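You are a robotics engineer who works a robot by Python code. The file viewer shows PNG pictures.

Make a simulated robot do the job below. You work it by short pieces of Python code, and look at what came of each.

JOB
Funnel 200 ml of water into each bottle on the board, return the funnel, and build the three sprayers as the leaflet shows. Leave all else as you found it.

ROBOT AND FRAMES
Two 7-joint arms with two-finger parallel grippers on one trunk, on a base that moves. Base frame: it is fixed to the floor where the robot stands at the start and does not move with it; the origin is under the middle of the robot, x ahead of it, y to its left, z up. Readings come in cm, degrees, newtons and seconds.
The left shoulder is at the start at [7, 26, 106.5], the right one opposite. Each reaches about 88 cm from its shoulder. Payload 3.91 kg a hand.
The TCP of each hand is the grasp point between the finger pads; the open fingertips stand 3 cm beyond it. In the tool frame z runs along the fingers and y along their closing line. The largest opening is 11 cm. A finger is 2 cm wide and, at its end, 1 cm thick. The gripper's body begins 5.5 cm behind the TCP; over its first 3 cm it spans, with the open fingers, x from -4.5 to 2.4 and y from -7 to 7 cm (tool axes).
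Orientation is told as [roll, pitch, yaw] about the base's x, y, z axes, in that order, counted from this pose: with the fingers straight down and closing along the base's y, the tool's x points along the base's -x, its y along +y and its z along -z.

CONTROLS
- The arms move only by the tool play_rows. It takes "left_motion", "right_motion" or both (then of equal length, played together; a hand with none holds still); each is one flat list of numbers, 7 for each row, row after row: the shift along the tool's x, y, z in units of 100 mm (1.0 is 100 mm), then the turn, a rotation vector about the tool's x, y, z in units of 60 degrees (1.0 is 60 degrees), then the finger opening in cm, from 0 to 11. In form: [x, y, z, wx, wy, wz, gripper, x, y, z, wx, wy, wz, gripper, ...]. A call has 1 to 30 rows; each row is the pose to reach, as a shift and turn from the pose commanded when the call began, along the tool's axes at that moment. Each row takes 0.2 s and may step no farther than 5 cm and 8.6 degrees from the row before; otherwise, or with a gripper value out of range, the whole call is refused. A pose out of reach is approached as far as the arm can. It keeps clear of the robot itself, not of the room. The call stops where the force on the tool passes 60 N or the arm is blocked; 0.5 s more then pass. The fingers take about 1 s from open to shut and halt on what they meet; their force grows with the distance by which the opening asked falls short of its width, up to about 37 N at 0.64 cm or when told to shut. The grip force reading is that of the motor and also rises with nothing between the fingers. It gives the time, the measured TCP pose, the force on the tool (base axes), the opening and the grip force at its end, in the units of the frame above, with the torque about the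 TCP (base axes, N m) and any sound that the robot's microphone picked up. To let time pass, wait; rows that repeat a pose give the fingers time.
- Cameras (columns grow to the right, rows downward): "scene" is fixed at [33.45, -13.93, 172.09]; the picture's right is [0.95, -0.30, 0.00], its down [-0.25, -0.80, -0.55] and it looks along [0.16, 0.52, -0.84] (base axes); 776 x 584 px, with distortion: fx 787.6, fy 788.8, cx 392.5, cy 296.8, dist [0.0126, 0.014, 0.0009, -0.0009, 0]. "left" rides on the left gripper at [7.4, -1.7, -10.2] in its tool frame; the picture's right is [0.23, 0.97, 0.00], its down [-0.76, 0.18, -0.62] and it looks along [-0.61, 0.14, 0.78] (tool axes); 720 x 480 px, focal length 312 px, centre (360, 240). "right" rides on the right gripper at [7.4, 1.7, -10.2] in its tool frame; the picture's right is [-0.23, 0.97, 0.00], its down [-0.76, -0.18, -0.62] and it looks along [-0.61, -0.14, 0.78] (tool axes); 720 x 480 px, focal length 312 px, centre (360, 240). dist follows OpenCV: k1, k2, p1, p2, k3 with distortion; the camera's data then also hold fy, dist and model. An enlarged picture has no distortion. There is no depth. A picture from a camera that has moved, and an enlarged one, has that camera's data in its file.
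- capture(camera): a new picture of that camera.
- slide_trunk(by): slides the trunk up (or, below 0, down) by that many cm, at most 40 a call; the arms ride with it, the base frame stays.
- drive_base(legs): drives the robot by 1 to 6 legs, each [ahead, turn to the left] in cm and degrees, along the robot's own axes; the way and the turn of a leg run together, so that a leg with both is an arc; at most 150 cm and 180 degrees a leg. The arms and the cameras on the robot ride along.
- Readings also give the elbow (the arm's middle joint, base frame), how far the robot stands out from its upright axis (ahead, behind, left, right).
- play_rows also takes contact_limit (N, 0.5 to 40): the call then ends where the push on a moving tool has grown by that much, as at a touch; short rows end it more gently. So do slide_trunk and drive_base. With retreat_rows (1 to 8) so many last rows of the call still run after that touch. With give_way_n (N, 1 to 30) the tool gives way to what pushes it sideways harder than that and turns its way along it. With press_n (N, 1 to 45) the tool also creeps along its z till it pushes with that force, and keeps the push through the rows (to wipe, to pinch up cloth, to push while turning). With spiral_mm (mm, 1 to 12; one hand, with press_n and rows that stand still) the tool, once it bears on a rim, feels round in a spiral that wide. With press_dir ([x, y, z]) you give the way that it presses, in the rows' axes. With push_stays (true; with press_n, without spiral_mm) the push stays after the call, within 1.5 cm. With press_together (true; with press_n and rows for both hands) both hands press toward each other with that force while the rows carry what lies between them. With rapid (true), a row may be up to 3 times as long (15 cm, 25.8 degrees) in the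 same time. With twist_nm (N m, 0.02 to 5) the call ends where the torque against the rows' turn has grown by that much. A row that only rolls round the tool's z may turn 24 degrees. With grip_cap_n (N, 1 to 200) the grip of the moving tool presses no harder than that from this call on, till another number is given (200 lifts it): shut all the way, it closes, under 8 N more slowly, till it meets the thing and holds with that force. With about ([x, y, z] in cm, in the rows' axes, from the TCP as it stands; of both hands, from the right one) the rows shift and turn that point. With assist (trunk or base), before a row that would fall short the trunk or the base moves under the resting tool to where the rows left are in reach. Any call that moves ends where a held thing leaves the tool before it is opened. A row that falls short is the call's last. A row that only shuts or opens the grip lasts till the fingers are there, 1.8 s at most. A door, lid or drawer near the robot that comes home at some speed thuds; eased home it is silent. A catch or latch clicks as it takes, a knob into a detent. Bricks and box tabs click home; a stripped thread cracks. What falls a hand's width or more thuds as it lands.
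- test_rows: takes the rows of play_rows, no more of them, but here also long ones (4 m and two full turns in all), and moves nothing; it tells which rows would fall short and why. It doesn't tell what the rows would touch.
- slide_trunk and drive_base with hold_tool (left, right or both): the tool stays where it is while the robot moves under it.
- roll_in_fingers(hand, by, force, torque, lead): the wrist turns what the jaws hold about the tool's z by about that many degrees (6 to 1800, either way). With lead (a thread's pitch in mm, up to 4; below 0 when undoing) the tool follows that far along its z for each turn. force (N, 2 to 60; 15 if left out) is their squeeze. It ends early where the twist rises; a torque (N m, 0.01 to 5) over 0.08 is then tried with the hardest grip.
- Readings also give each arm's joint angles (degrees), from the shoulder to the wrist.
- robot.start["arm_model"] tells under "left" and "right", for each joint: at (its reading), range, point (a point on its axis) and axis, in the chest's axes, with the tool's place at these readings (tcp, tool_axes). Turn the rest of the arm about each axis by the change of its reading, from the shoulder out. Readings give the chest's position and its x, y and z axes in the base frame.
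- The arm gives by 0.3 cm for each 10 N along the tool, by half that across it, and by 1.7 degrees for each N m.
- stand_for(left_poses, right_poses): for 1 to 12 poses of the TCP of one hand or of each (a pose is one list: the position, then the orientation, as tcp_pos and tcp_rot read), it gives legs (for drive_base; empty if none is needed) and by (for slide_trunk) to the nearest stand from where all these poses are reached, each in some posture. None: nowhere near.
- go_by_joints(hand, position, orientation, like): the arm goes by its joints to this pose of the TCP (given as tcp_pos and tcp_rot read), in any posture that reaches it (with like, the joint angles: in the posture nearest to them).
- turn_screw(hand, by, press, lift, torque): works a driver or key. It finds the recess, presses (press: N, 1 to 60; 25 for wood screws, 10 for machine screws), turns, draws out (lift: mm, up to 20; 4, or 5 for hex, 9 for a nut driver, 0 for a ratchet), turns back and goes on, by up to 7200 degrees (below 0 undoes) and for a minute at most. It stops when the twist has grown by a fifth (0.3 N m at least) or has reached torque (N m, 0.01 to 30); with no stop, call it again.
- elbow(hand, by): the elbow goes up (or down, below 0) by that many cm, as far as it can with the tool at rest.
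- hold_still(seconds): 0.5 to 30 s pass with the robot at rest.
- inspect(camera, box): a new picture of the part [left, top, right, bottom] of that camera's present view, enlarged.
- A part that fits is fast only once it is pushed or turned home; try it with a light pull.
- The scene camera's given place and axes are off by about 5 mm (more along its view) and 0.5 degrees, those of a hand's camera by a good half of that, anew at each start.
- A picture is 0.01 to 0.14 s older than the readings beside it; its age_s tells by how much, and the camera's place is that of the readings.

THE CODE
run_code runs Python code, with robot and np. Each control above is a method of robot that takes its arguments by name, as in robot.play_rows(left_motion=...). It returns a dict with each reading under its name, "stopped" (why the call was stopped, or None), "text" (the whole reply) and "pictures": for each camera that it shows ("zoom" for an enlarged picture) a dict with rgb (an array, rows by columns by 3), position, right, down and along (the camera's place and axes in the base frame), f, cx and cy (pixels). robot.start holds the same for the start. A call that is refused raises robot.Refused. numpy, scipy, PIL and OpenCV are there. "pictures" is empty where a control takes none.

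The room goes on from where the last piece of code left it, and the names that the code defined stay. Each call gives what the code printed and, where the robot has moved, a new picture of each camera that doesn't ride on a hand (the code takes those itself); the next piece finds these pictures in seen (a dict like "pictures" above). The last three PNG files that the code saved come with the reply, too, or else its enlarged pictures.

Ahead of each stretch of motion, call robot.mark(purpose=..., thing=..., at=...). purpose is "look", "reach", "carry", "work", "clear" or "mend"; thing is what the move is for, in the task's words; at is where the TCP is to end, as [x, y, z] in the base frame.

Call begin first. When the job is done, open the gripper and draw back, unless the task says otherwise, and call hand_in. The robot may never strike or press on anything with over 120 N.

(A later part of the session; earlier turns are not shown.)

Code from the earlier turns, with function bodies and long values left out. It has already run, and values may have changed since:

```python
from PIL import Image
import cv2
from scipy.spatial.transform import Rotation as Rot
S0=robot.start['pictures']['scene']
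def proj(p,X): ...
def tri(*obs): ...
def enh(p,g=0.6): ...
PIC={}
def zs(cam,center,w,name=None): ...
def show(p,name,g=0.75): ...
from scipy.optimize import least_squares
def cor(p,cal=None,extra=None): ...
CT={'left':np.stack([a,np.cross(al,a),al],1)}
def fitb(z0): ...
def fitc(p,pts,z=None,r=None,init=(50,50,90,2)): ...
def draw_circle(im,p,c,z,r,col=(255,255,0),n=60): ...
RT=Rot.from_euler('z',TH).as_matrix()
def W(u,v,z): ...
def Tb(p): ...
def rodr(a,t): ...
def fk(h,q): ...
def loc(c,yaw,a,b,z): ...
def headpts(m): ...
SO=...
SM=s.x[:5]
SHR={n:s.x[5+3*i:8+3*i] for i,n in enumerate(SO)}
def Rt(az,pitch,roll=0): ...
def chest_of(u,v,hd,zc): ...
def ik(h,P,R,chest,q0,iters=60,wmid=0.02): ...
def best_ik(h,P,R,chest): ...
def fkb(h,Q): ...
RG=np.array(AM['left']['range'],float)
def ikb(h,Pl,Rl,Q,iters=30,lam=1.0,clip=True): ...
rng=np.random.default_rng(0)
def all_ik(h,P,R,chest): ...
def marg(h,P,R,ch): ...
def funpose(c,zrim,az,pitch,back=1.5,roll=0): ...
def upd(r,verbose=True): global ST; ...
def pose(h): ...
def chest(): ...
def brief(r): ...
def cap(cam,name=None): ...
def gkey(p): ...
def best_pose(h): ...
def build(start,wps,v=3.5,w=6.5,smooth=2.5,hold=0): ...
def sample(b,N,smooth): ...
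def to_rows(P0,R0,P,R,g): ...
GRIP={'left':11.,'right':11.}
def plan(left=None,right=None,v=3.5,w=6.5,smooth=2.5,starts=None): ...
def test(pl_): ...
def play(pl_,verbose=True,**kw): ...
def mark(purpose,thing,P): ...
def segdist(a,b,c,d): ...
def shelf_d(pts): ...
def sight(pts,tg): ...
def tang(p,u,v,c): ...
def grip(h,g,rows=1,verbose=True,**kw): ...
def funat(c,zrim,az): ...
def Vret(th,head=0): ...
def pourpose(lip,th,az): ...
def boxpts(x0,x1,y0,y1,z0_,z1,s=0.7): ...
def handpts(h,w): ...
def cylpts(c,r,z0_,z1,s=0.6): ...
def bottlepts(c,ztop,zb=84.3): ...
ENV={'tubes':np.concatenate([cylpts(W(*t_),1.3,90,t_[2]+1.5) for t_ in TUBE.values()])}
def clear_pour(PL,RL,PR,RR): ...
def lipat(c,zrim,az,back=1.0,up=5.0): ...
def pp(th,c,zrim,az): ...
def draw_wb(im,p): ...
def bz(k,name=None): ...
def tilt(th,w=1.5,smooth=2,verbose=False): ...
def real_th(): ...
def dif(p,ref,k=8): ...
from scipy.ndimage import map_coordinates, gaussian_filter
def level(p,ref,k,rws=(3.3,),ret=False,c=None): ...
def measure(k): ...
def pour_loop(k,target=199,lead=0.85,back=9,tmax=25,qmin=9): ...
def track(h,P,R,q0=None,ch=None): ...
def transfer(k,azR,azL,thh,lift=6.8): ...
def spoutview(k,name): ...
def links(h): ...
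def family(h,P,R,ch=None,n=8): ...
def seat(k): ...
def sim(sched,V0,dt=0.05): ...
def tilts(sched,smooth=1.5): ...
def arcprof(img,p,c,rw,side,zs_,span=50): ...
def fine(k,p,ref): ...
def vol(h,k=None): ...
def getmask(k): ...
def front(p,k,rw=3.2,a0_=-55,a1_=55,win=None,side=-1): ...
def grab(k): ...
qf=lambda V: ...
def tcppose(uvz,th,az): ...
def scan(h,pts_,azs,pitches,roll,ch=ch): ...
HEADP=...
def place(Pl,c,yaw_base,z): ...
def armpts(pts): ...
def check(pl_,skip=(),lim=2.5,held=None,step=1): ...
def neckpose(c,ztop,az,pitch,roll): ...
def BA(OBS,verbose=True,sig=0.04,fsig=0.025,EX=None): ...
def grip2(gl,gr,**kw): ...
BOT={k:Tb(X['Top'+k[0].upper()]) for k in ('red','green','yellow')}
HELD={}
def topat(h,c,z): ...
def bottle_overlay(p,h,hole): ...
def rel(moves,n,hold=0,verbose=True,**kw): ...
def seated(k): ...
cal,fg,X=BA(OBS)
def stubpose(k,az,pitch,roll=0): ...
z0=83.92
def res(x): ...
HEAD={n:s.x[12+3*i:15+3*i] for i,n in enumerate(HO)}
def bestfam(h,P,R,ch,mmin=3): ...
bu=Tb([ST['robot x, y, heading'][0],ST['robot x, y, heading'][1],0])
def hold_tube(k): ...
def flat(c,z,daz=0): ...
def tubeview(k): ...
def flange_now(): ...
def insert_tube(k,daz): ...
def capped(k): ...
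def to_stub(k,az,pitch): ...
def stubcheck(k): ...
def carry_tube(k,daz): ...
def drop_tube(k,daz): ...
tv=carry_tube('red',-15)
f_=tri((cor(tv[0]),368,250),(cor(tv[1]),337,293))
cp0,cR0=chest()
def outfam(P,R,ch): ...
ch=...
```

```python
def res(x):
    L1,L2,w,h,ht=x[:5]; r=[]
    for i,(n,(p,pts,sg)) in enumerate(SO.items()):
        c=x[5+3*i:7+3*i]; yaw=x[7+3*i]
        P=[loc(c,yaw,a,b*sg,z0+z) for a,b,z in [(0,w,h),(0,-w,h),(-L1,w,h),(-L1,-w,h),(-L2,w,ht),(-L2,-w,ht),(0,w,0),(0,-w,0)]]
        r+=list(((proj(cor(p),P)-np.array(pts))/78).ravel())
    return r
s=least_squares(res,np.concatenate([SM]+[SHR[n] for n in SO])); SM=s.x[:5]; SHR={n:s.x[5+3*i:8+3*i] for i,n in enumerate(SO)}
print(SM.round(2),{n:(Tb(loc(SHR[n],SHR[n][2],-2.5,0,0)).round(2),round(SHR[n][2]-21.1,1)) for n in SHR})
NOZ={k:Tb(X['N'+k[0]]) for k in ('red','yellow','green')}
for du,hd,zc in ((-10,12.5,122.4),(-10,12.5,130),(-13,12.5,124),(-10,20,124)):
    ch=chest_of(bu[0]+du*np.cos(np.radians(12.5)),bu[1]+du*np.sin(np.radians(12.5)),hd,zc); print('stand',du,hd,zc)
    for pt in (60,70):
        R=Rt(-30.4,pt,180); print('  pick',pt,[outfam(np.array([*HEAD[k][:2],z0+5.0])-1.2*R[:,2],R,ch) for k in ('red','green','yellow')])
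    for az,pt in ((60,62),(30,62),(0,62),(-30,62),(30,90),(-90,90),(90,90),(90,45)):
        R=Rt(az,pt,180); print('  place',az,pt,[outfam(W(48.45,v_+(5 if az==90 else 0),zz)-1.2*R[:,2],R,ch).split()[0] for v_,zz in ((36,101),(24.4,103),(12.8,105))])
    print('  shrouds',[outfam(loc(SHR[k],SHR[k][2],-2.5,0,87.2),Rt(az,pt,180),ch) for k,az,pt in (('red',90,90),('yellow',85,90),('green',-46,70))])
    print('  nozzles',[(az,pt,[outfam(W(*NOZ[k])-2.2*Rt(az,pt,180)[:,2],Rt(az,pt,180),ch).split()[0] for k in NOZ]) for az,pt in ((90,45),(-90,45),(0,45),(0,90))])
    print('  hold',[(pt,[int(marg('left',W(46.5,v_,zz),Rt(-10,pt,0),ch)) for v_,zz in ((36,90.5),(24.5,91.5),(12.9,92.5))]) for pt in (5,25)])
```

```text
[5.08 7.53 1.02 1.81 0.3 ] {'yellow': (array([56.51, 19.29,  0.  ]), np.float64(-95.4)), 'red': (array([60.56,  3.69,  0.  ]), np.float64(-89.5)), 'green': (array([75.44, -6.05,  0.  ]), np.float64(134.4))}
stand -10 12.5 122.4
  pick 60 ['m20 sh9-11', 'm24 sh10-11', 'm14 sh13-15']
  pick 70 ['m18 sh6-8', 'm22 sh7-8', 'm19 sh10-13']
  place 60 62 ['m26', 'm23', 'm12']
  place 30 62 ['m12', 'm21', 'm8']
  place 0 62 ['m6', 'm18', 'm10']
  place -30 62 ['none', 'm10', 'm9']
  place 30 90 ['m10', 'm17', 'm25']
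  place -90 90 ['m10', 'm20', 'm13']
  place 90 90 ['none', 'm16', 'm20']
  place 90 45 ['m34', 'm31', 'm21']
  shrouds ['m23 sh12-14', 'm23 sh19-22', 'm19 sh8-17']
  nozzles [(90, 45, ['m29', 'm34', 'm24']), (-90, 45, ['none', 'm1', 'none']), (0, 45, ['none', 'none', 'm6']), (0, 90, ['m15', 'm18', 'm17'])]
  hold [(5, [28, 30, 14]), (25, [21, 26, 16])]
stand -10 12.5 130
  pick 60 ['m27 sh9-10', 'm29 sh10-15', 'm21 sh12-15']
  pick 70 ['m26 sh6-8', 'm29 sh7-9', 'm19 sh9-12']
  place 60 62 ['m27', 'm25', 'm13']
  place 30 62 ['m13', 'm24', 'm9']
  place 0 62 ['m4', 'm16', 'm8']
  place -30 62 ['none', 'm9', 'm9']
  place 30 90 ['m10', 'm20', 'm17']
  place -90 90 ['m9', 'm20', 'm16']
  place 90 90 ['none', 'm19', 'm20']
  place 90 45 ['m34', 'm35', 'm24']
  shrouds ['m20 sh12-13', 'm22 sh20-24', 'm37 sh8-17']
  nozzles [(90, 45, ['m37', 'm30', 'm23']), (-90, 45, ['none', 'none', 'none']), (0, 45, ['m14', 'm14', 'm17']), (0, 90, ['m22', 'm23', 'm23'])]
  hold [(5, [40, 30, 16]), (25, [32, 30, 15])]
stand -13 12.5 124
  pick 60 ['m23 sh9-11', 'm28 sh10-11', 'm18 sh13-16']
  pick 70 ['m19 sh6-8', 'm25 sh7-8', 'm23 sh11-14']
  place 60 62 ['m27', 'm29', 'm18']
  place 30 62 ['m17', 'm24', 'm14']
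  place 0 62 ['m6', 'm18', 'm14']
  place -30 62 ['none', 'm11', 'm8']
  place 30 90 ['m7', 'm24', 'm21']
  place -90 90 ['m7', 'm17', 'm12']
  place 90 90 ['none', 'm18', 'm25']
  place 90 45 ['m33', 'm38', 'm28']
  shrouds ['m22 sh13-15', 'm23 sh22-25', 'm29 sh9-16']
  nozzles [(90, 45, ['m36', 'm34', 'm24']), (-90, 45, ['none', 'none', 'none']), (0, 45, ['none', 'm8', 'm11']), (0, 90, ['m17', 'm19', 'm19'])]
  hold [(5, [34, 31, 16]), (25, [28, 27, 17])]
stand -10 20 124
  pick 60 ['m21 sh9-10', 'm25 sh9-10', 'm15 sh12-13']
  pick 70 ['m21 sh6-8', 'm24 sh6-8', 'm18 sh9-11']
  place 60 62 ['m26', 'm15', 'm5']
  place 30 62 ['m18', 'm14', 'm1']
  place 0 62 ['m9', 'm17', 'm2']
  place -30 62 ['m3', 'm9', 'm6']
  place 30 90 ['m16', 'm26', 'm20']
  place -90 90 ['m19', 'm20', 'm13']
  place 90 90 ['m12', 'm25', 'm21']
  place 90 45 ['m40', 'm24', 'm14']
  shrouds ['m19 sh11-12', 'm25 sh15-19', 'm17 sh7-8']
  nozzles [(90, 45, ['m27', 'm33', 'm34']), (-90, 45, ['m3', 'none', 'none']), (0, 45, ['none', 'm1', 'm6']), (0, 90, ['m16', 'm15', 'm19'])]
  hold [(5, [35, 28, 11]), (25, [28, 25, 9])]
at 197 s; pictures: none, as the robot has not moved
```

```python
mark('clear','dip tube',pose('left')[0]+[0,0,6])
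r=upd(robot.slide_trunk(by=6),False)
mark('reach','red sprayer head',np.array([*HEAD['red'][:2],90]))
r=upd(robot.drive_base(legs=[[-10,4]])); print(r['robot x, y, heading'],r['chest position'])
for h in ('left','right'): print(h,(links(h)@RT).round(1).tolist())
```

```text
t 200.3 stopped: None
  left uvz [ 37.38  36.94 106.45] z [ 0.19  -0.28  -0.941] x [-0.527  0.779 -0.339] w 3.0 gf 0.0 F [0.3, 0.7, -0.4] T [-0.01, 0.03, -0.01] q [100.7, 25.4, -97.9, 129.0, -64.4, -5.0, 120.9]
  right uvz [ 47.99 -16.25 111.85] z [ 0.026  0.101 -0.995] x [0.277 0.955 0.105] w 4.97 gf 0.1 F [0.3, 0.9, -0.1] T [0.0, 0.02, 0.0] q [144.8, 74.3, -134.5, 126.2, -83.5, 16.8, -99.0]
[-6.88, 15.76, 37.7] [-7.1, 15.95, 128.69]
left [[0.5, 37.4, 128.7], [-1.6, 44.3, 128.7], [6.7, 51.9, 130.6], [28.1, 67.2, 134.8], [32.8, 44.5, 131.7], [33.6, 42.3, 124.3], [34.7, 40.7, 119.1]]
right [[11.2, 1.4, 128.7], [13.2, -5.5, 128.7], [18.0, -15.5, 131.2], [32.0, -37.4, 137.5], [45.2, -18.0, 138.2], [47.4, -18.2, 130.8], [47.6, -17.7, 125.3]]
at 200 s; pictures: scene
```

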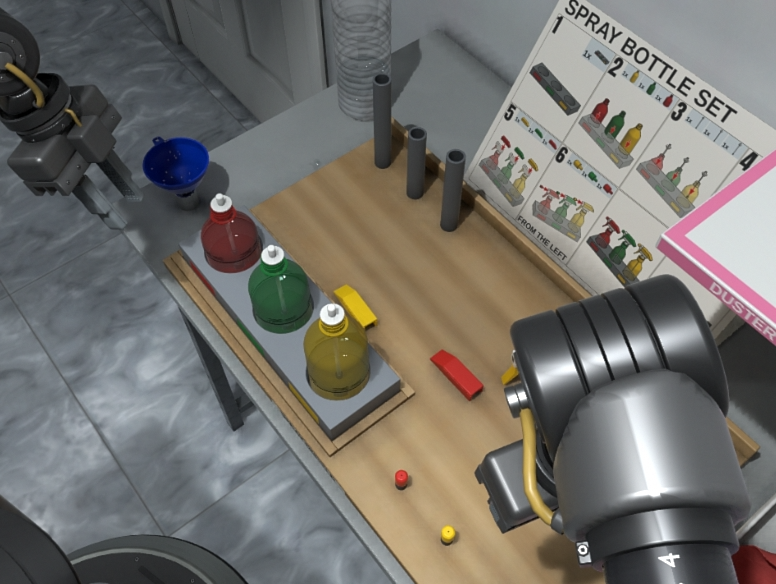

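```python
def headgrasp(k,pitch=60):
    R=Rt(HEAD[k][2]-21.1-180,pitch,180); return np.array([*HEAD[k][:2],z0+5.0])-1.3*R[:,2],R
SHP=np.concatenate([boxpts(-5.08,0,-1.02,1.02,0,1.81,.4),boxpts(-6.3,-5.08,-1.02,1.02,0,1.1,.4),boxpts(-7.53,-6.3,-1.02,1.02,0,0.5,.4)])
for k in SHR: ENV['shroud_'+k]=place(SHP,SHR[k],SHR[k][2],z0)
for k in NOZ: ENV['noz_'+k]=cylpts(W(*NOZ[k]),0.78,z0,NOZ[k][2],.3)
ENV['holder']=boxpts(43.25,53.63,7.43,41.47,84,87.73)@RT.T
for k in ('red','green','yellow'): capped(k)
Ph,Rh=headgrasp('red')
pl_=plan(right=[dict(P=W(58,-8,101),R=Rt(-20,63,180),g=4.5),dict(P=Ph-5.5*Rh[:,2],R=Rh),dict(P=Ph-3.5*Rh[:,2],v=2)],
         left=[dict(P=W(35,40,99),R=Rt(-25,35),g=6),dict(P=W(37.5,38,91.3),R=Rt(-8,8),g=8.8)],smooth=3,w=7)
check(pl_,lim=4); r=test(pl_)
```

```text
clear {'lh-holder': (3.2, 20), 'rh-head_red': (1.7, 18), 'rh-head_yellow': (3.1, 20), 'rh-head_green': (3.9, 20)}
   left margin [61. 47. 48.  2. 20. 56. 46.] end q [ -5.  24. -53. 119.  31. -18.   6.] elbow [-7. 57. 93.]
   right margin [26. 64. 10. 15.  1. 88. 74.] end q [ 101.   41. -137.   97.  -56.  -26.   12.] elbow [ 48. -19. 132.]
21 rows: every row is in reach
at 200 s; pictures: scene
```

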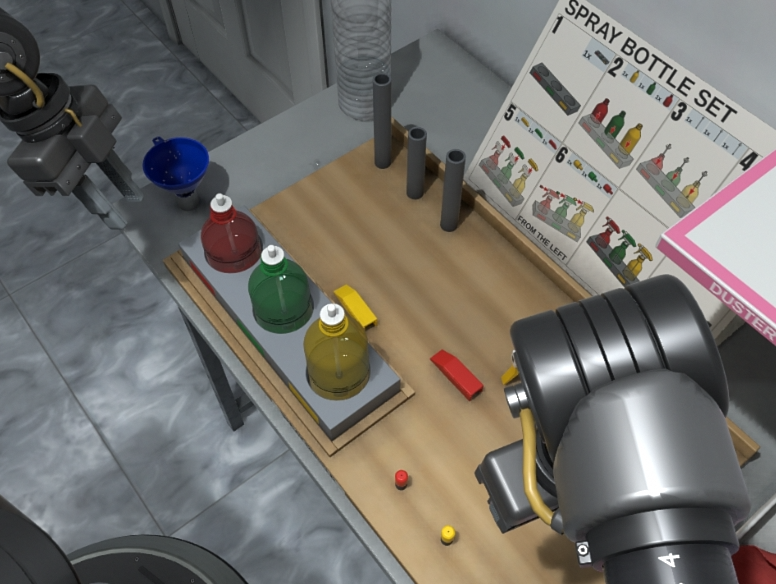

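```python
mark('reach','red sprayer head',Ph); r=play(pl_)
for h in ('left','right'): print(h,(links(h)@RT).round(1).tolist())
print('shelf',shelf_d(links('right')))
def draw_box(im,p,c,yaw,b,zb,col=(255,0,255),R=None):
    a0,a1,w,za,zb_=b; V=[loc(c,yaw,a,s*w,zb+z) for z in (za,zb_) for a,s in ((a0,1),(a1,1),(a1,-1),(a0,-1))]
    draw_edges(im,p,V,col)
def draw_edges(im,p,V,col=(255,0,255)):
    uv=np.round(proj(cor(p),V)*8).astype(int)
    for i,j in ((0,1),(1,2),(2,3),(3,0),(4,5),(5,6),(6,7),(7,4),(0,4),(1,5),(2,6),(3,7)): cv2.line(im,tuple(uv[i]),tuple(uv[j]),col,1,cv2.LINE_AA,3)
def draw_head(im,p,c,yaw,zb):
    draw_box(im,p,c,yaw,(-2.12,2.54,.72,3.73,6.39),zb); draw_box(im,p,c,yaw,(2.54,3.98,.78,5.19,6.67),zb); draw_circle(im,p,c,zb,1.75,(0,255,255)); draw_circle(im,p,c,zb+1.95,1.75,(0,255,255))
z=zs('right',(360,150),300,'r14'); im=enh(z,0.9).copy(); draw_head(im,z,HEAD['red'],HEAD['red'][2],z0); Image.fromarray(im).save('z1.png')
Image.fromarray(enh(cap('left','L14'),0.8)[::-1,::-1]).save('z2.png')
```

```text
t 205.2 stopped: None
  left uvz [37.44 37.9  91.3 ] z [ 0.982 -0.134 -0.136] x [-0.134  0.024 -0.991] w 9.09 gf 0.1 F [0.7, -0.3, -1.0] T [0.0, 0.0, -0.01] q [-5.1, 24.4, -53.5, 119.3, 31.7, -18.5, 4.9]
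  right uvz [66.25 -9.58 93.26] z [ 0.431 -0.253 -0.866] x [ 0.747 -0.438  0.5  ] w 4.59 gf 0.0 F [-0.1, -0.1, 1.2] T [0.0, -0.02, -0.03] q [95.5, 45.0, -124.9, 96.8, -63.2, -29.5, 8.9]
   left joints allow a turn about the tool's z of: [180.0, -170.0] / right joints allow a turn about the tool's z of: [170.0, -180.0]
  err left [-0.06 -0.1   0.  ] [ 0.28 -0.25  0.18]
  err right [-0.15  0.06  0.18] [ 0.   -0.   -0.02]
left [[0.4, 37.5, 128.5], [-1.7, 44.4, 128.5], [-3.9, 48.7, 118.2], [-6.8, 56.9, 93.0], [11.2, 41.9, 92.5], [18.7, 40.6, 93.9], [24.1, 39.9, 93.2]]
right [[11.1, 1.5, 128.5], [13.1, -5.5, 128.5], [23.1, -10.9, 129.3], [47.7, -21.2, 129.5], [58.3, -4.2, 117.5], [58.1, -4.7, 109.7], [60.5, -6.1, 105.0]]
shelf 9.774017146423772
at 205 s; pictures: scene, z1.png, z2.png
```

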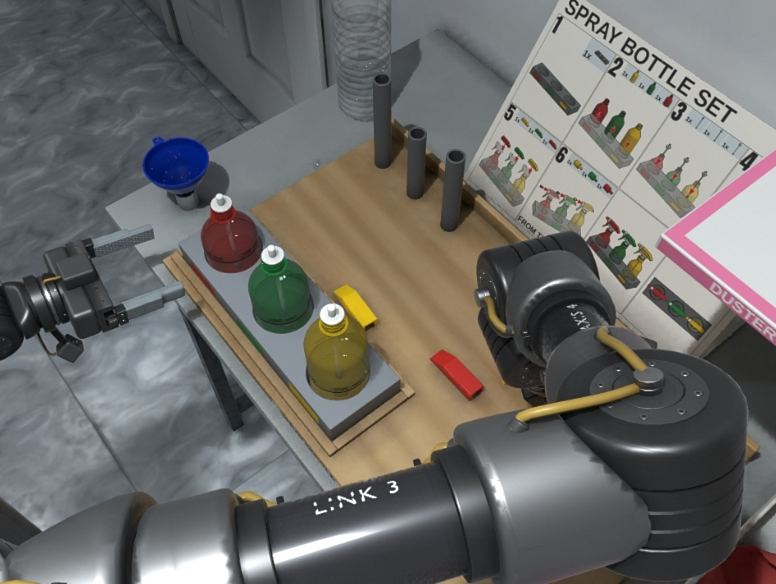

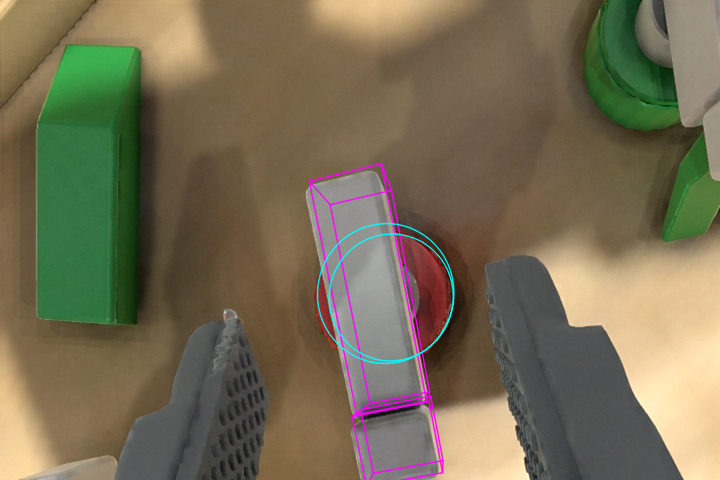

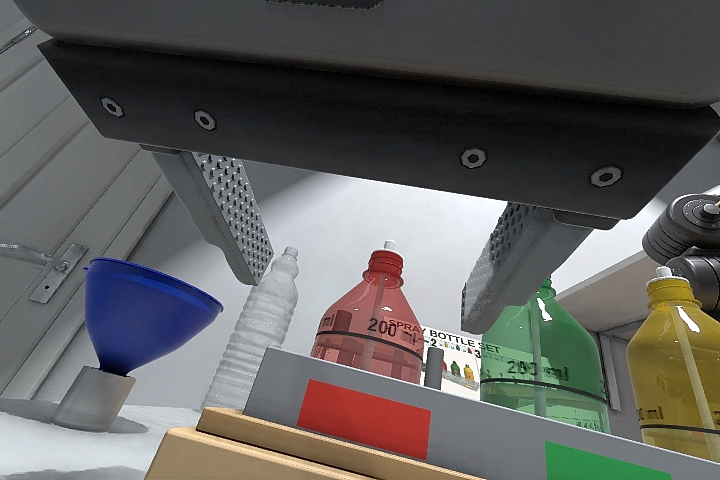

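```python
a=zs('left',(345,125),130,'l14r'); b=zs('left',(175,100),170)
Image.fromarray(np.hstack([enh(a,0.8)[::-1,::-1],enh(b,0.8)[::-1,::-1]])).save('z1.png')
r=play(plan(right=[dict(P=Ph,R=Rh,v=1.3,g=4.5)],smooth=1.5))
r=grip('right',0,grip_cap_n=200)
def hold_head(k):
    P,R=pose('right'); c=R.T@(np.array([*HEAD[k][:2],z0])-P); print('head origin in tool',c.round(2))
    c[1]=0
    # head frame in the tool: forward axis lies in the tool's xz plane
    up=R.T@np.array([0,0,1.]); up[1]=0; up/=np.linalg.norm(up); fw=np.cross([0,1,0],up); fw*=-np.sign(fw[2])
    HELD['right']=dict(k=k,o=c,F=np.stack([fw,np.cross(up,fw),up],1),R=R,P=P)
hold_head('red'); print(HELD['right']['F'].round(3))
def head_now():
    P,R=pose('right'); F=R@HELD['right']['F']; return P+R@HELD['right']['o'],F
def incam(h,p):
    """picture with the camera placed in the tool frame (no pose noise)"""
    q=dict(p); q['position']=np.array([7.4,-1.7 if h=='left' else 1.7,-10.2]); q['right'],q['down'],q['along']=CT[h].T; return q
def draw_part(im,p,o,F,boxes,circles=()):
    for a0,a1,w,za,zb_ in boxes: draw_edges(im,p,[o+F@[a,s*w,z] for z in (za,zb_) for a,s in ((a0,1),(a1,1),(a1,-1),(a0,-1))])
    t_=np.linspace(0,2*np.pi,50)
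    for z_,r_ in circles:
        uv=proj(cor(p),o+np.stack([r_*np.cos(t_),r_*np.sin(t_),0*t_+z_],1)@F.T); cv2.polylines(im,[np.round(uv*8).astype(np.int32)],True,(0,255,255),1,cv2.LINE_AA,3)
HB=[(-2.12,2.54,.72,3.73,6.39),(2.54,3.98,.78,5.19,6.67)]; HC=[(0,1.75),(1.95,1.75)]
z=zs('right',(365,200),240); im=enh(z,0.9).copy(); draw_part(im,incam('right',z),HELD['right']['o'],HELD['right']['F'],HB,HC); Image.fromarray(im).save('z2.png')
```

```text
t 206.6 stopped: None
  left uvz [37.46 37.88 91.32] z [ 0.982 -0.134 -0.136] x [-0.134  0.024 -0.991] w 8.76 gf 0.1 F [0.0, -0.2, 0.2] T [0.02, 0.02, 0.01] q [-5.1, 24.4, -53.5, 119.4, 31.7, -18.6, 4.8]
  right uvz [ 68.07 -10.71  90.2 ] z [ 0.431 -0.253 -0.866] x [ 0.747 -0.438  0.5  ] w 4.59 gf 0.0 F [0.4, 0.2, 0.8] T [-0.01, 0.0, -0.01] q [89.6, 45.5, -121.6, 89.6, -58.7, -30.2, 1.4]
   right joints allow a turn about the tool's z of: [180.0, -180.0]
  err right [ 0.16 -0.18  0.15] [ 0.   -0.   -0.02]
t 207.4 stopped: None
  left uvz [37.44 37.87 91.31] z [ 0.982 -0.134 -0.136] x [-0.134  0.024 -0.991] w 8.76 gf 0.0 F [0.2, -0.4, 0.0] T [-0.03, 0.03, 0.02] q [-5.1, 24.4, -53.5, 119.4, 31.7, -18.6, 4.8]
  right uvz [ 68.08 -10.75  90.16] z [ 0.432 -0.252 -0.866] x [ 0.747 -0.438  0.5  ] w 1.85 gf 37.2 F [-0.9, 0.2, 0.9] T [-0.01, 0.04, -0.01] q [89.5, 45.4, -121.7, 89.5, -58.6, -30.1, 1.3]
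   right joints allow a turn about the tool's z of: [180.0, -180.0]
head origin in tool [-2.78 -0.1   5.6 ]
[[-0.866  0.     0.5  ]
 [ 0.     1.     0.   ]
 [-0.5    0.    -0.866]]
at 207 s; pictures: scene, z1.png, z2.png
```

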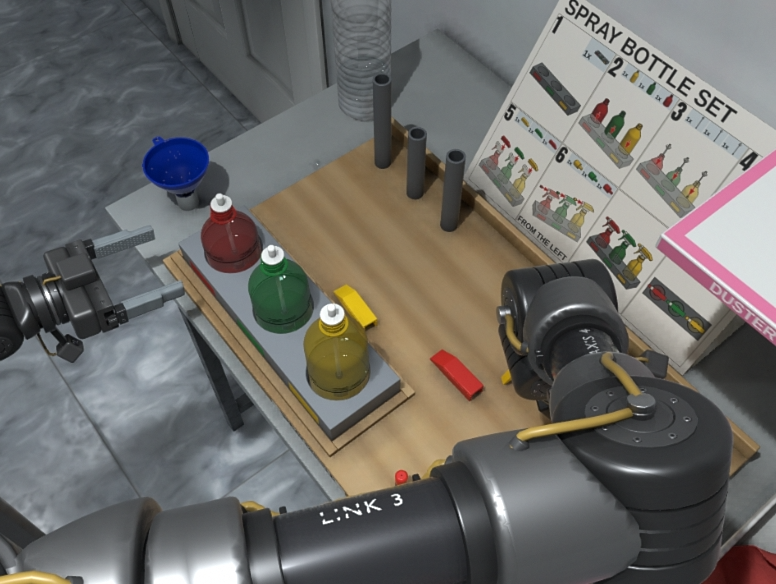

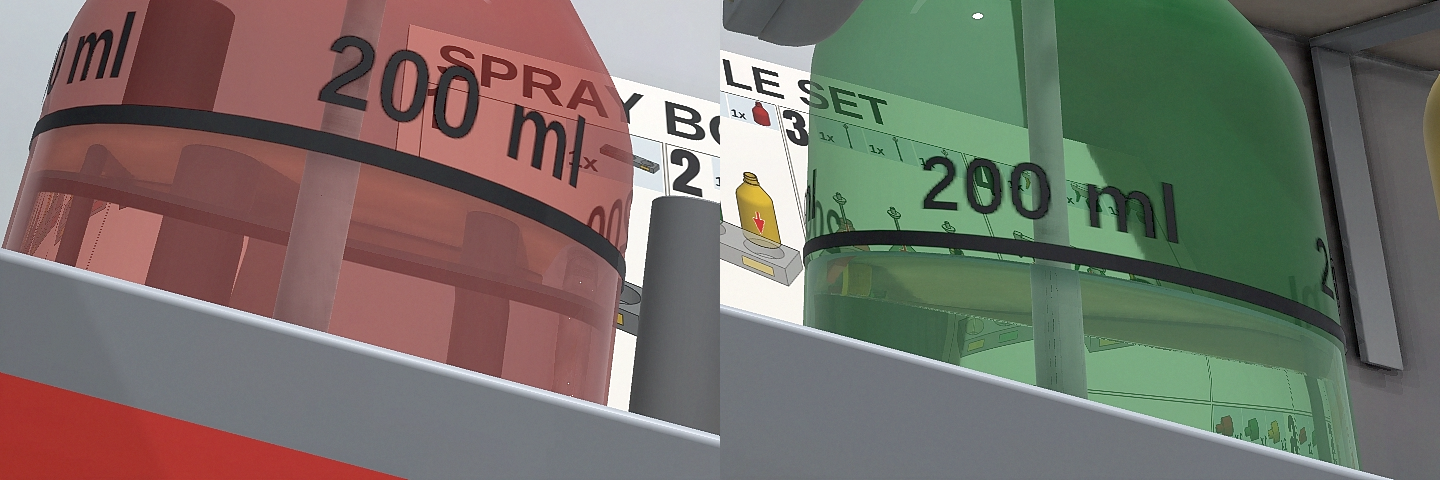

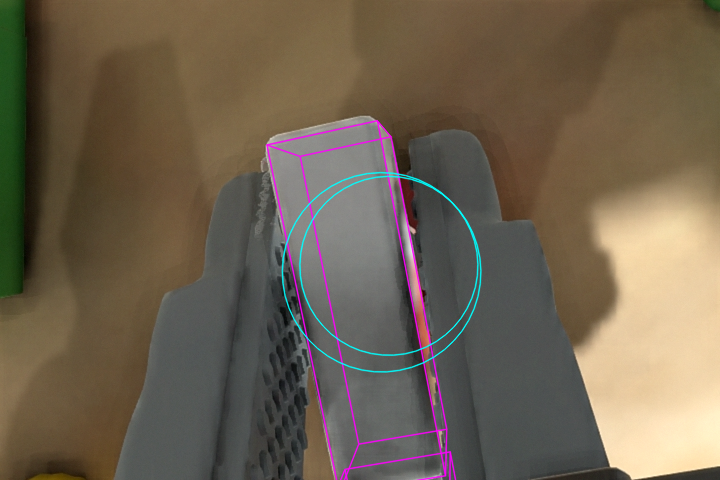

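```python
def headgrasp(k,pitch=60):
    R=Rt(HEAD[k][2]-21.1-180,pitch,180); return np.array([*HEAD[k][:2],z0+5.25])-2.0*R[:,2],R
Ph,Rh=headgrasp('red'); print('lower corner height',(Ph+Rh@[-1,0,3])[2]-z0)
mark('mend','red sprayer head',Ph)
grip('right',2.8,verbose=False)
play(plan(right=[dict(P=Ph,R=Rh,v=0.6)],smooth=0.5),False)
r=grip('right',0)
hold_head('red')
z=zs('right',(365,200),240); im=enh(z,0.9).copy(); draw_part(im,incam('right',z),HELD['right']['o'],HELD['right']['F'],HB,HC); Image.fromarray(im).save('z2.png')
```

```text
lower corner height 3.883974596215566
t 209.7 stopped: None
  left uvz [37.44 37.87 91.31] z [ 0.982 -0.132 -0.136] x [-0.134  0.024 -0.991] w 8.76 gf 0.0 F [0.4, 0.1, 1.0] T [-0.01, 0.01, 0.0] q [-5.1, 24.4, -53.5, 119.4, 31.7, -18.6, 4.8]
  right uvz [ 67.58 -10.36  90.82] z [ 0.433 -0.253 -0.865] x [ 0.745 -0.439  0.502] w 1.41 gf 36.8 F [0.6, -0.1, 0.2] T [-0.01, 0.01, 0.02] q [90.4, 45.6, -121.2, 91.3, -60.4, -30.5, 2.9]
   right joints allow a turn about the tool's z of: [180.0, -180.0]
head origin in tool [-2.58 -0.01  6.48]
at 210 s; pictures: scene, z2.png
```

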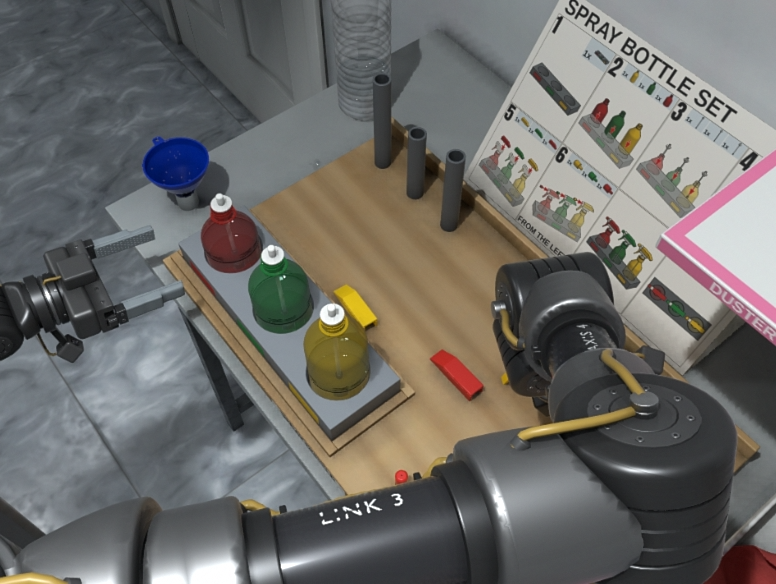

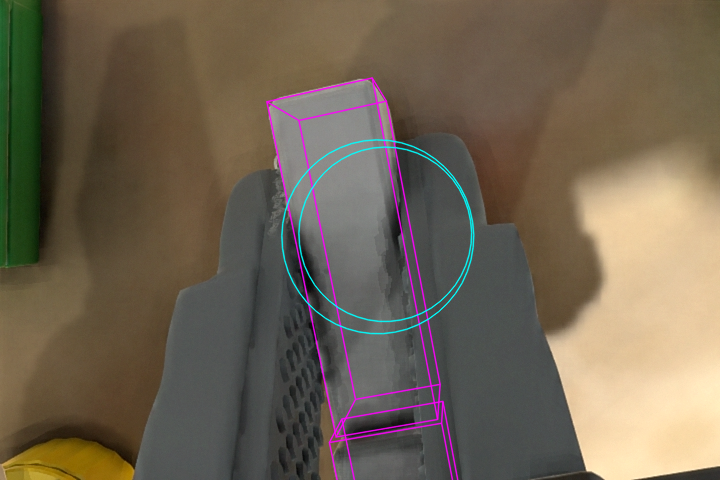

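```python
def headat(c,zb,face,**kw):
    """pose of the right TCP for the held head: collar base centre at (u,v,zb), nose toward table azimuth face"""
    F=Rot.from_euler('z',face+21.1,degrees=True).as_matrix(); R=F@HELD['right']['F'].T
    return dict(P=W(c[0],c[1],zb)-R@HELD['right']['o'],R=R,**kw)
def carry_head(k,face,via):
    c=Tb([*HEAD[k][:2],0]); f0=HEAD[k][2]-21.1
    wps=[headat(c,z0+3,f0,v=1.3)]+[headat(p,p[2],f0+(face-f0)*f) for p,f in via]+[headat(BOT[k],BOT[k][2]+4,face),headat(BOT[k],BOT[k][2]+2.4,face,v=1.2)]
    pl_=plan(right=wps,smooth=3)
    check(pl_,skip=('head_'+k,),held={'right':HEADP@HELD['right']['F'].T+HELD['right']['o']},lim=3.5); return pl_,test(pl_)
pl_,r=carry_head('red',222,[((62,-7,z0+8),0.05),((57,4,102),0.3),((55,20,105),0.7)])
```

```text
clear {'rh-head_yellow': (3.1, 0), 'rarm-shelf': (3.4, 2), 'rheld-yellow': (2.3, 13), 'rheld-green': (3.0, 18), 'rheld-red': (1.5, 23)}
   right margin [ 58.  25.  26.  15.  -1.  85. 144.] end q [ 103.    2. -103.  108.  -69.  -21.  -11.] elbow [ 48.   7. 136.]
24 rows: every row is in reach
at 210 s; pictures: scene
```

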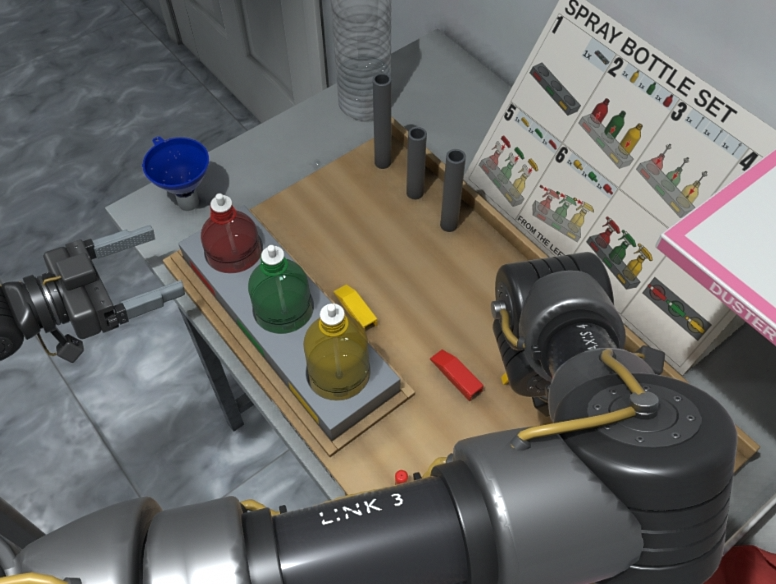

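```python
pl_,r=carry_head('red',222,[((62,-7,z0+8),0.05),((57.5,3,103.5),0.3),((55.5,21,106),0.7)])
mark('carry','red sprayer head',pl_['right'][2][-1]); r=play(pl_)
def head_views(k,cams=(('left',150),('scene',80))):
    o,F=head_now(); print('head',Tb(o).round(2),'up',Tb(F[:,2]).round(3),'face',np.degrees(np.arctan2(Tb(F[:,0])[1],Tb(F[:,0])[0])).round(1),'neck',BOT[k].round(2)); out=[]
    for i,(cam,w) in enumerate(cams):
        c=cap(cam) if cam!='scene' else S0
        z=zs(cam,proj(cor(c),W(BOT[k][0],BOT[k][1],BOT[k][2]+2.0)),w); im=enh(z,0.8).copy(); draw_part(im,z,o,F,HB,HC); draw_circle(im,z,W(*BOT[k]),BOT[k][2],1.29)
        Image.fromarray(im).save('z%d.png'%(i+1)); out.append(z)
    return out
hv_=head_views('red')
```

```text
clear {'rh-head_yellow': (3.1, 0), 'rarm-shelf': (3.5, 2), 'rheld-green': (3.3, 18), 'rheld-red': (1.5, 23)}
   right margin [ 56.  25.  26.  16.  -1.  84. 146.] end q [ 103.    2. -103.  108.  -68.  -21.  -11.] elbow [ 48.   7. 136.]
24 rows: every row is in reach
t 214.9 stopped: None
  left uvz [37.46 37.88 91.3 ] z [ 0.982 -0.134 -0.136] x [-0.134  0.024 -0.991] w 8.76 gf 0.1 F [-1.2, 0.0, 0.2] T [-0.04, -0.03, 0.02] q [-4.9, 24.5, -53.8, 119.0, 31.9, -18.2, 5.1]
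  right uvz [ 47.59  35.49 106.43] z [ 0.37   0.334 -0.867] x [0.642 0.582 0.498] w 1.41 gf 36.8 F [-1.0, 0.2, 0.3] T [-0.01, 0.0, -0.02] q [109.8, -0.3, -112.8, 108.5, -58.3, -17.9, -8.1]
   right joints allow a turn about the tool's z of: [180.0, -170.0]
  err right [-0.06  0.17  0.17] [-0.2   0.09  0.15]
head [48.33 36.15 99.53] up [0.002 0.003 1.   ] face -137.9 neck [48.41 35.99 96.96]
at 215 s; pictures: scene, z1.png, z2.png
```

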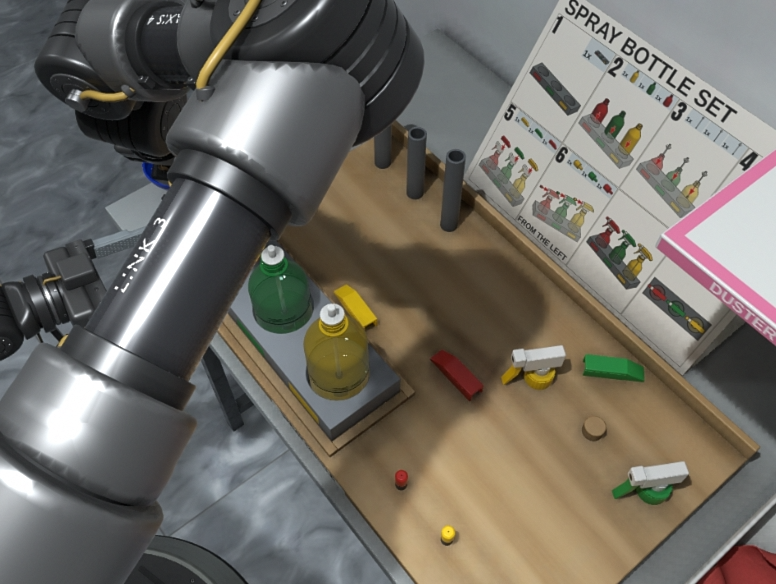

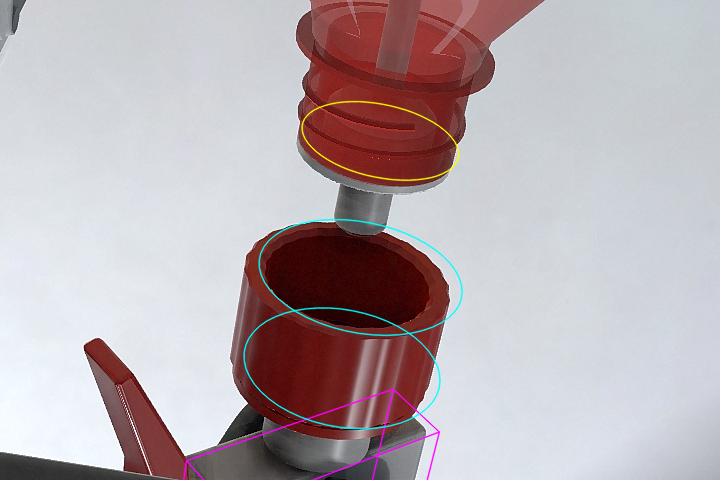

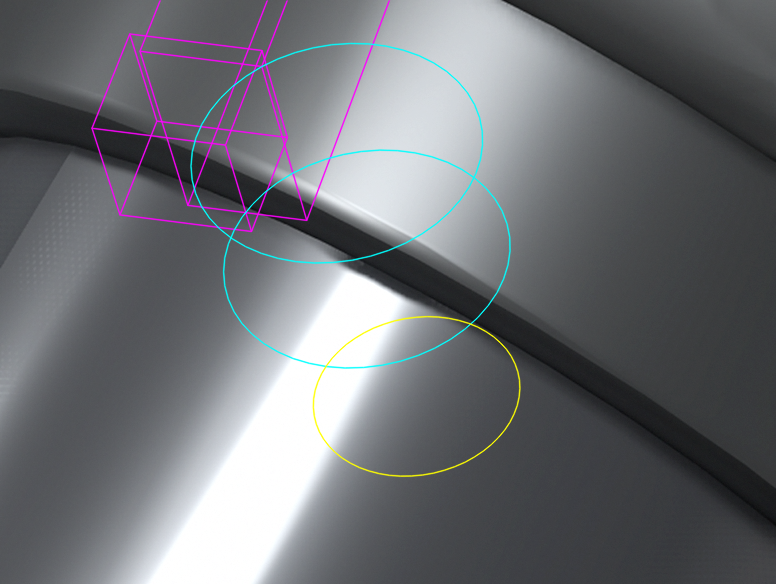

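```python
r=rel({'right':W(0.08,0,-4.6)},13,contact_limit=7)
hv_=head_views('red',(('left',150),))
```

```text
t 218.1 stopped: stopped in row 13 (right hand): the force on the tool changed by as much as was asked; the commanded pose now lies on the row's line, as far along as the tool got
  left uvz [37.42 37.87 91.31] z [ 0.982 -0.134 -0.136] x [-0.134  0.024 -0.991] w 8.76 gf 0.1 F [0.6, 0.4, 0.4] T [0.01, -0.03, 0.03] q [-4.9, 24.5, -53.8, 119.0, 31.9, -18.2, 5.1]
  right uvz [ 47.69  35.4  102.69] z [ 0.37   0.334 -0.867] x [0.643 0.581 0.498] w 1.41 gf 36.9 F [0.3, 0.7, 0.3] T [0.01, 0.03, 0.03] q [105.2, -0.9, -115.0, 106.9, -56.7, -22.1, -9.9]
   right joints allow a turn about the tool's z of: [190.0, -170.0] / stopped in row 13 (right hand): the force on the tool changed by as much as was asked; the commanded pose now lies on the row's line, as far along as the tool got
head [48.43 36.06 95.79] up [0.003 0.002 1.   ] face -137.9 neck [48.41 35.99 96.96]
at 218 s; pictures: scene, z1.png
```

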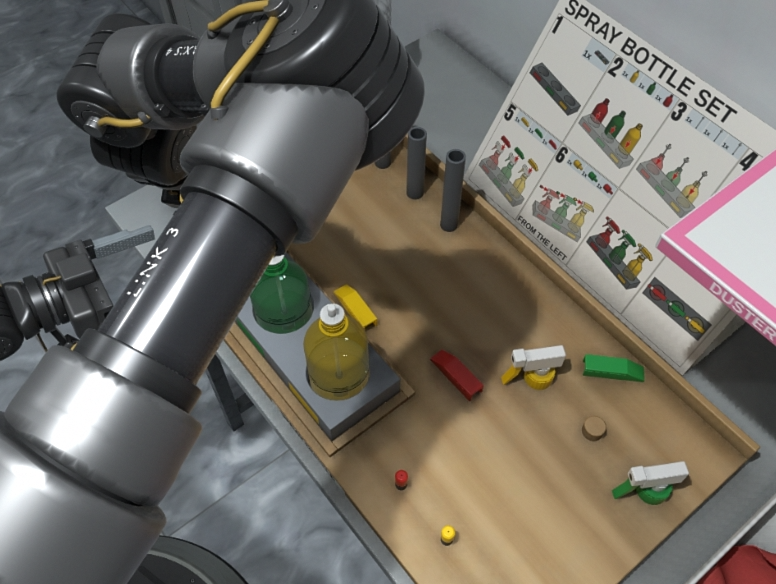

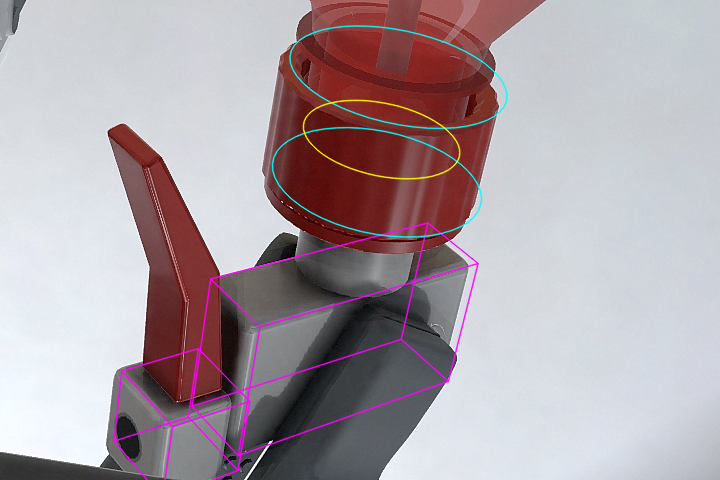

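```python
mark('work','press the red head on',pose('right')[0]-[0,0,0.5])
r=rel({'right':[0,0,-0.75]},4,hold=2)
a=zs('left',(385,215),110); o,F=head_now(); print(Tb(o).round(2))
Image.fromarray(np.hstack([enh(hv_[0],0.7)[::-1,::-1],enh(a,0.7)[::-1,::-1]])).save('z1.png')
```

```text
t 219.3 stopped: None
  left uvz [37.24 38.01 91.31] z [ 0.982 -0.134 -0.134] x [-0.132  0.025 -0.991] w 8.76 gf 0.1 F [0.5, -0.5, 0.0] T [0.01, 0.0, -0.01] q [-4.9, 24.5, -53.8, 118.9, 31.9, -18.1, 5.1]
  right uvz [ 47.64  35.38 102.68] z [ 0.374  0.337 -0.864] x [0.64  0.581 0.503] w 1.41 gf 37.0 F [2.1, 0.6, 19.4] T [-0.19, 0.07, 0.0] q [105.0, -0.9, -115.0, 106.8, -56.8, -22.3, -9.9]
   right joints allow a turn about the tool's z of: [190.0, -170.0]
[48.41 36.06 95.78]
at 219 s; pictures: scene, z1.png
```

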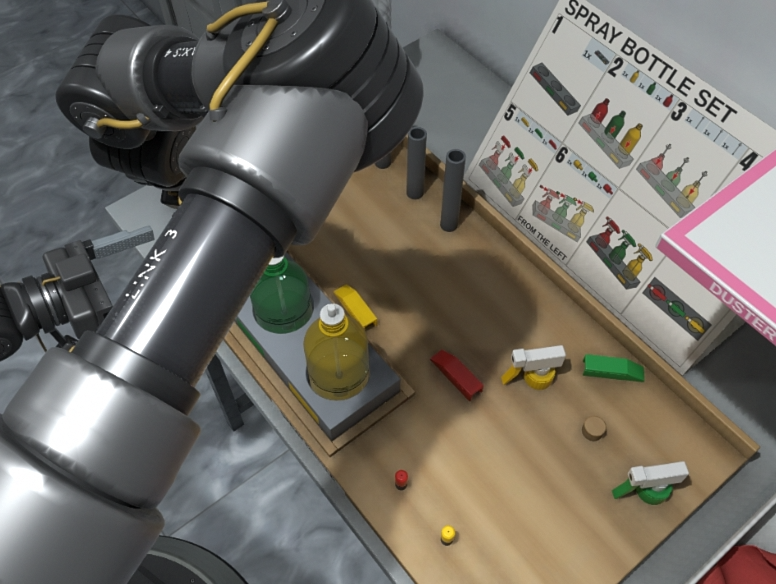

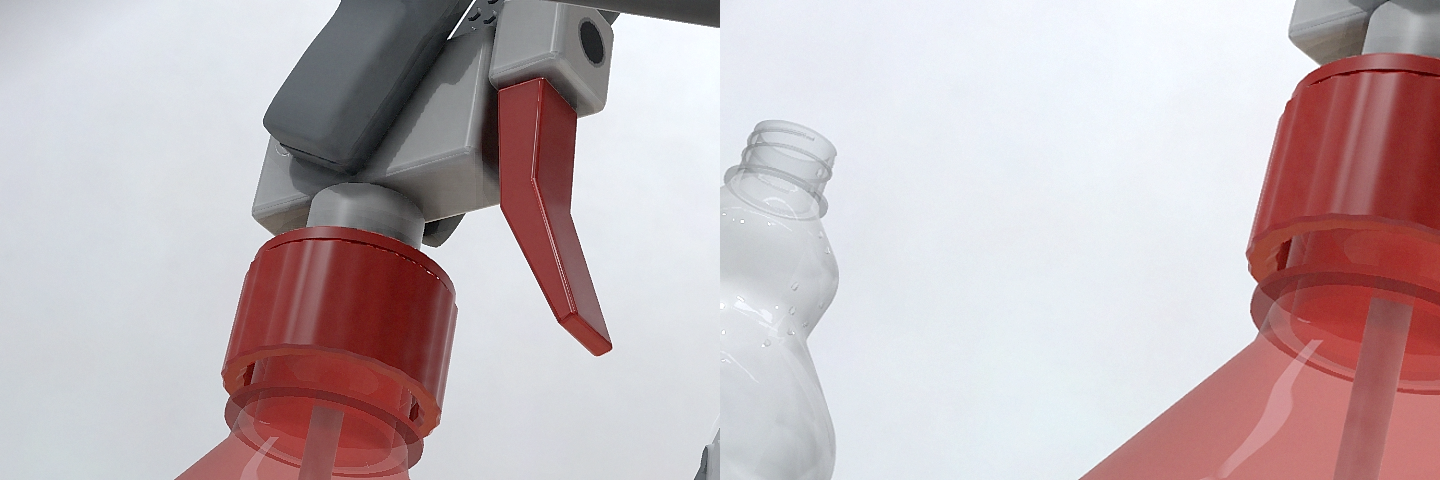

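```python
def twist_rows(h,axis_pt,deg,dz=0,step=5.,hold=0):
    P,R=pose(h); n=int(np.ceil(abs(deg)/step)); Ps=[];Rs=[]
    for f in list(np.arange(1,n+1)/n)+[1]*hold:
        Z_=Rot.from_euler('z',deg*f,degrees=True).as_matrix(); Ps.append(axis_pt+Z_@(P-axis_pt)+[0,0,dz*f]); Rs.append(Z_@R)
    return to_rows(P,R,Ps,Rs,[GRIP[h]]*len(Ps))
def sideview(k,w=230,dz=-2):
    c=cap('left'); z=zs('left',proj(cor(c),W(BOT[k][0],BOT[k][1],BOT[k][2]+dz)),w); return z
def up(z,g=0.7): return enh(z,g)[::-1,::-1]
v0=sideview('red')
rows=twist_rows('right',head_now()[0],-45,hold=2); print(robot.test_rows(right_motion=rows)['text'])
mark('work','screw the red head on',pose('right')[0])
r=upd(robot.play_rows(right_motion=rows,twist_nm=0.5))
v1=sideview('red'); o,F=head_now(); print(Tb(o).round(2),np.degrees(np.arctan2(Tb(F[:,0])[1],Tb(F[:,0])[0])).round(1))
Image.fromarray(np.hstack([up(v0),up(v1)])).save('z1.png')
z=zs('scene',(615,245),70); show(z,'z2.png',0.9)
```

```text
every row is in reach
t 221.6 stopped: None
  left uvz [37.21 38.04 91.36] z [ 0.982 -0.134 -0.134] x [-0.132  0.024 -0.991] w 8.76 gf 0.2 F [0.2, -0.4, -0.6] T [-0.03, 0.04, 0.02] q [-4.9, 24.5, -53.8, 119.1, 31.9, -18.4, 5.0]
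  right uvz [ 47.42  35.95 102.7 ] z [ 0.507 -0.029 -0.862] x [ 0.86  -0.047  0.508] w 1.41 gf 36.9 F [0.3, -1.0, 20.0] T [-0.09, 0.21, 0.01] q [106.4, -18.2, -116.5, 91.3, -77.0, -8.9, 38.7]
   right joints allow a turn about the tool's z of: [130.0, -80.0]
[48.48 35.88 95.81] 176.8
at 222 s; pictures: scene, z1.png, z2.png
```

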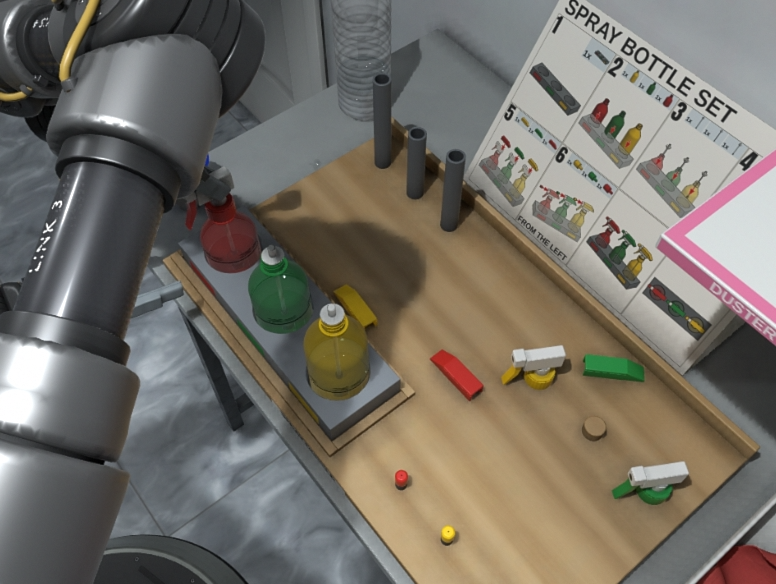

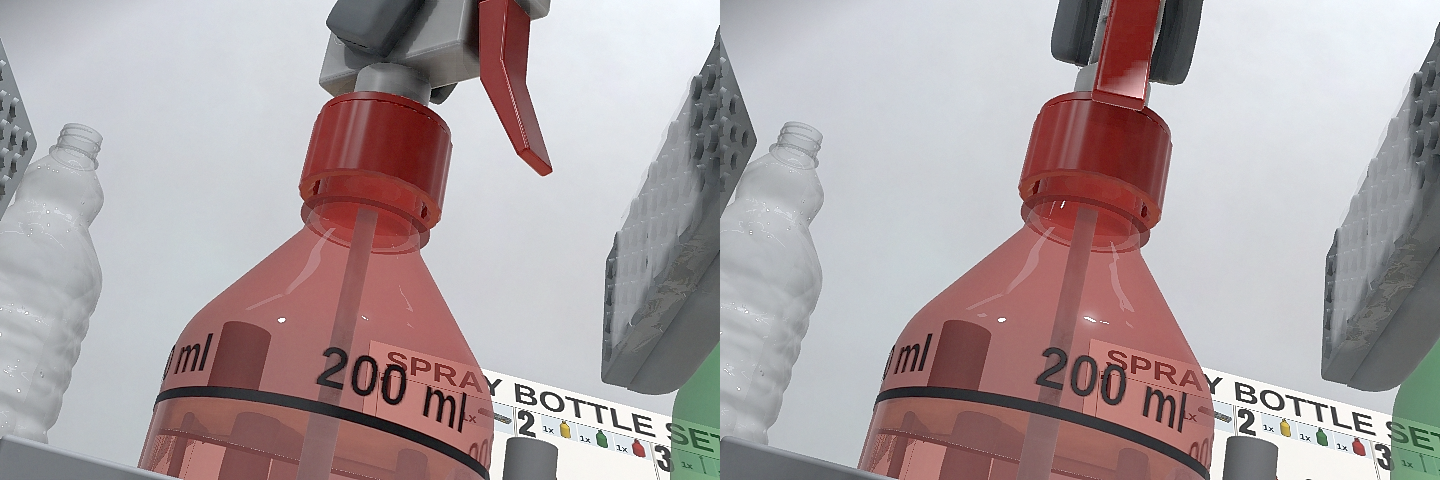

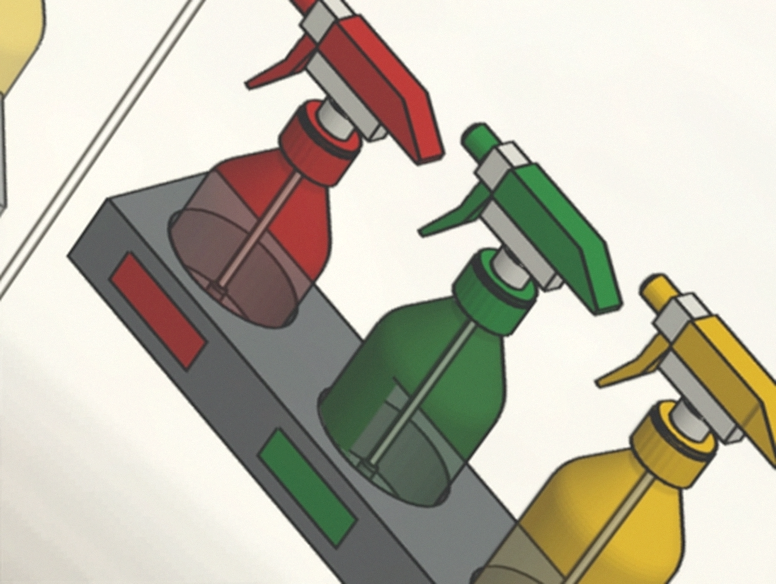

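```python
print([ (v['cx'],v['cy'],v['f']) for v in (v0,v1)])
def crop(v,S=4): 
    return cv2.resize(up(v,0.6)[130:270,280:470],None,fx=S,fy=S,interpolation=cv2.INTER_CUBIC)
Image.fromarray(np.hstack([crop(v0),crop(v1)])).save('z1.png')
for v in (v0,v1):
    g=gaussian_filter(up(v,1.0).astype(float)[...,1],0.7); pr=g[160:225,365:385].mean(1); d=np.gradient(pr)
    print(np.round(d,1).tolist())
```

```text
[(422.6, 379.3, 977.5), (422.6, 382.4, 977.5)]
[0.0, 0.0, -0.0, 0.0, -0.0, 0.0, -0.0, -0.3, -0.0, 1.0, 2.4, 2.9, 2.2, 1.2, -0.1, -0.4, 0.5, 1.2, 0.2, -1.0, -0.9, -0.6, -0.1, -0.0, -0.8, -1.3, -0.8, -0.5, -0.4, -0.3, -0.1, 0.2, 0.5, 0.5, 0.3, 0.3, 0.4, 0.2, -0.5, -1.3, -1.5, -1.2, -1.2, -0.4, 1.5, 2.2, 1.5, 1.7, 2.4, 2.1, 1.7, 1.5, 1.3, 1.0, 0.4, -0.1, 0.1, -0.1, -0.2, 0.2, 0.5, 0.5, 0.3, 0.6, 1.0]
[0.4, 0.3, 0.2, 0.1, 0.0, 0.0, -0.2, -0.3, 0.1, 0.6, 1.8, 2.7, 2.1, 1.9, 2.0, 0.9, 0.1, 0.2, -0.5, -1.3, -1.0, -0.4, -0.2, -0.7, -0.9, -0.4, -0.3, -0.4, -0.2, -0.1, 0.1, 0.4, 0.5, 0.5, 0.4, 0.4, 0.1, -0.8, -1.5, -1.0, -0.9, -1.1, -0.3, 1.5, 2.6, 1.8, 1.2, 1.7, 1.8, 1.9, 2.0, 1.3, 0.4, 0.1, 0.0, -0.0, -0.1, -0.1, -0.1, -0.0, 0.1, 0.1, 0.1, 0.4, 0.7]
at 222 s; pictures: z1.png
```

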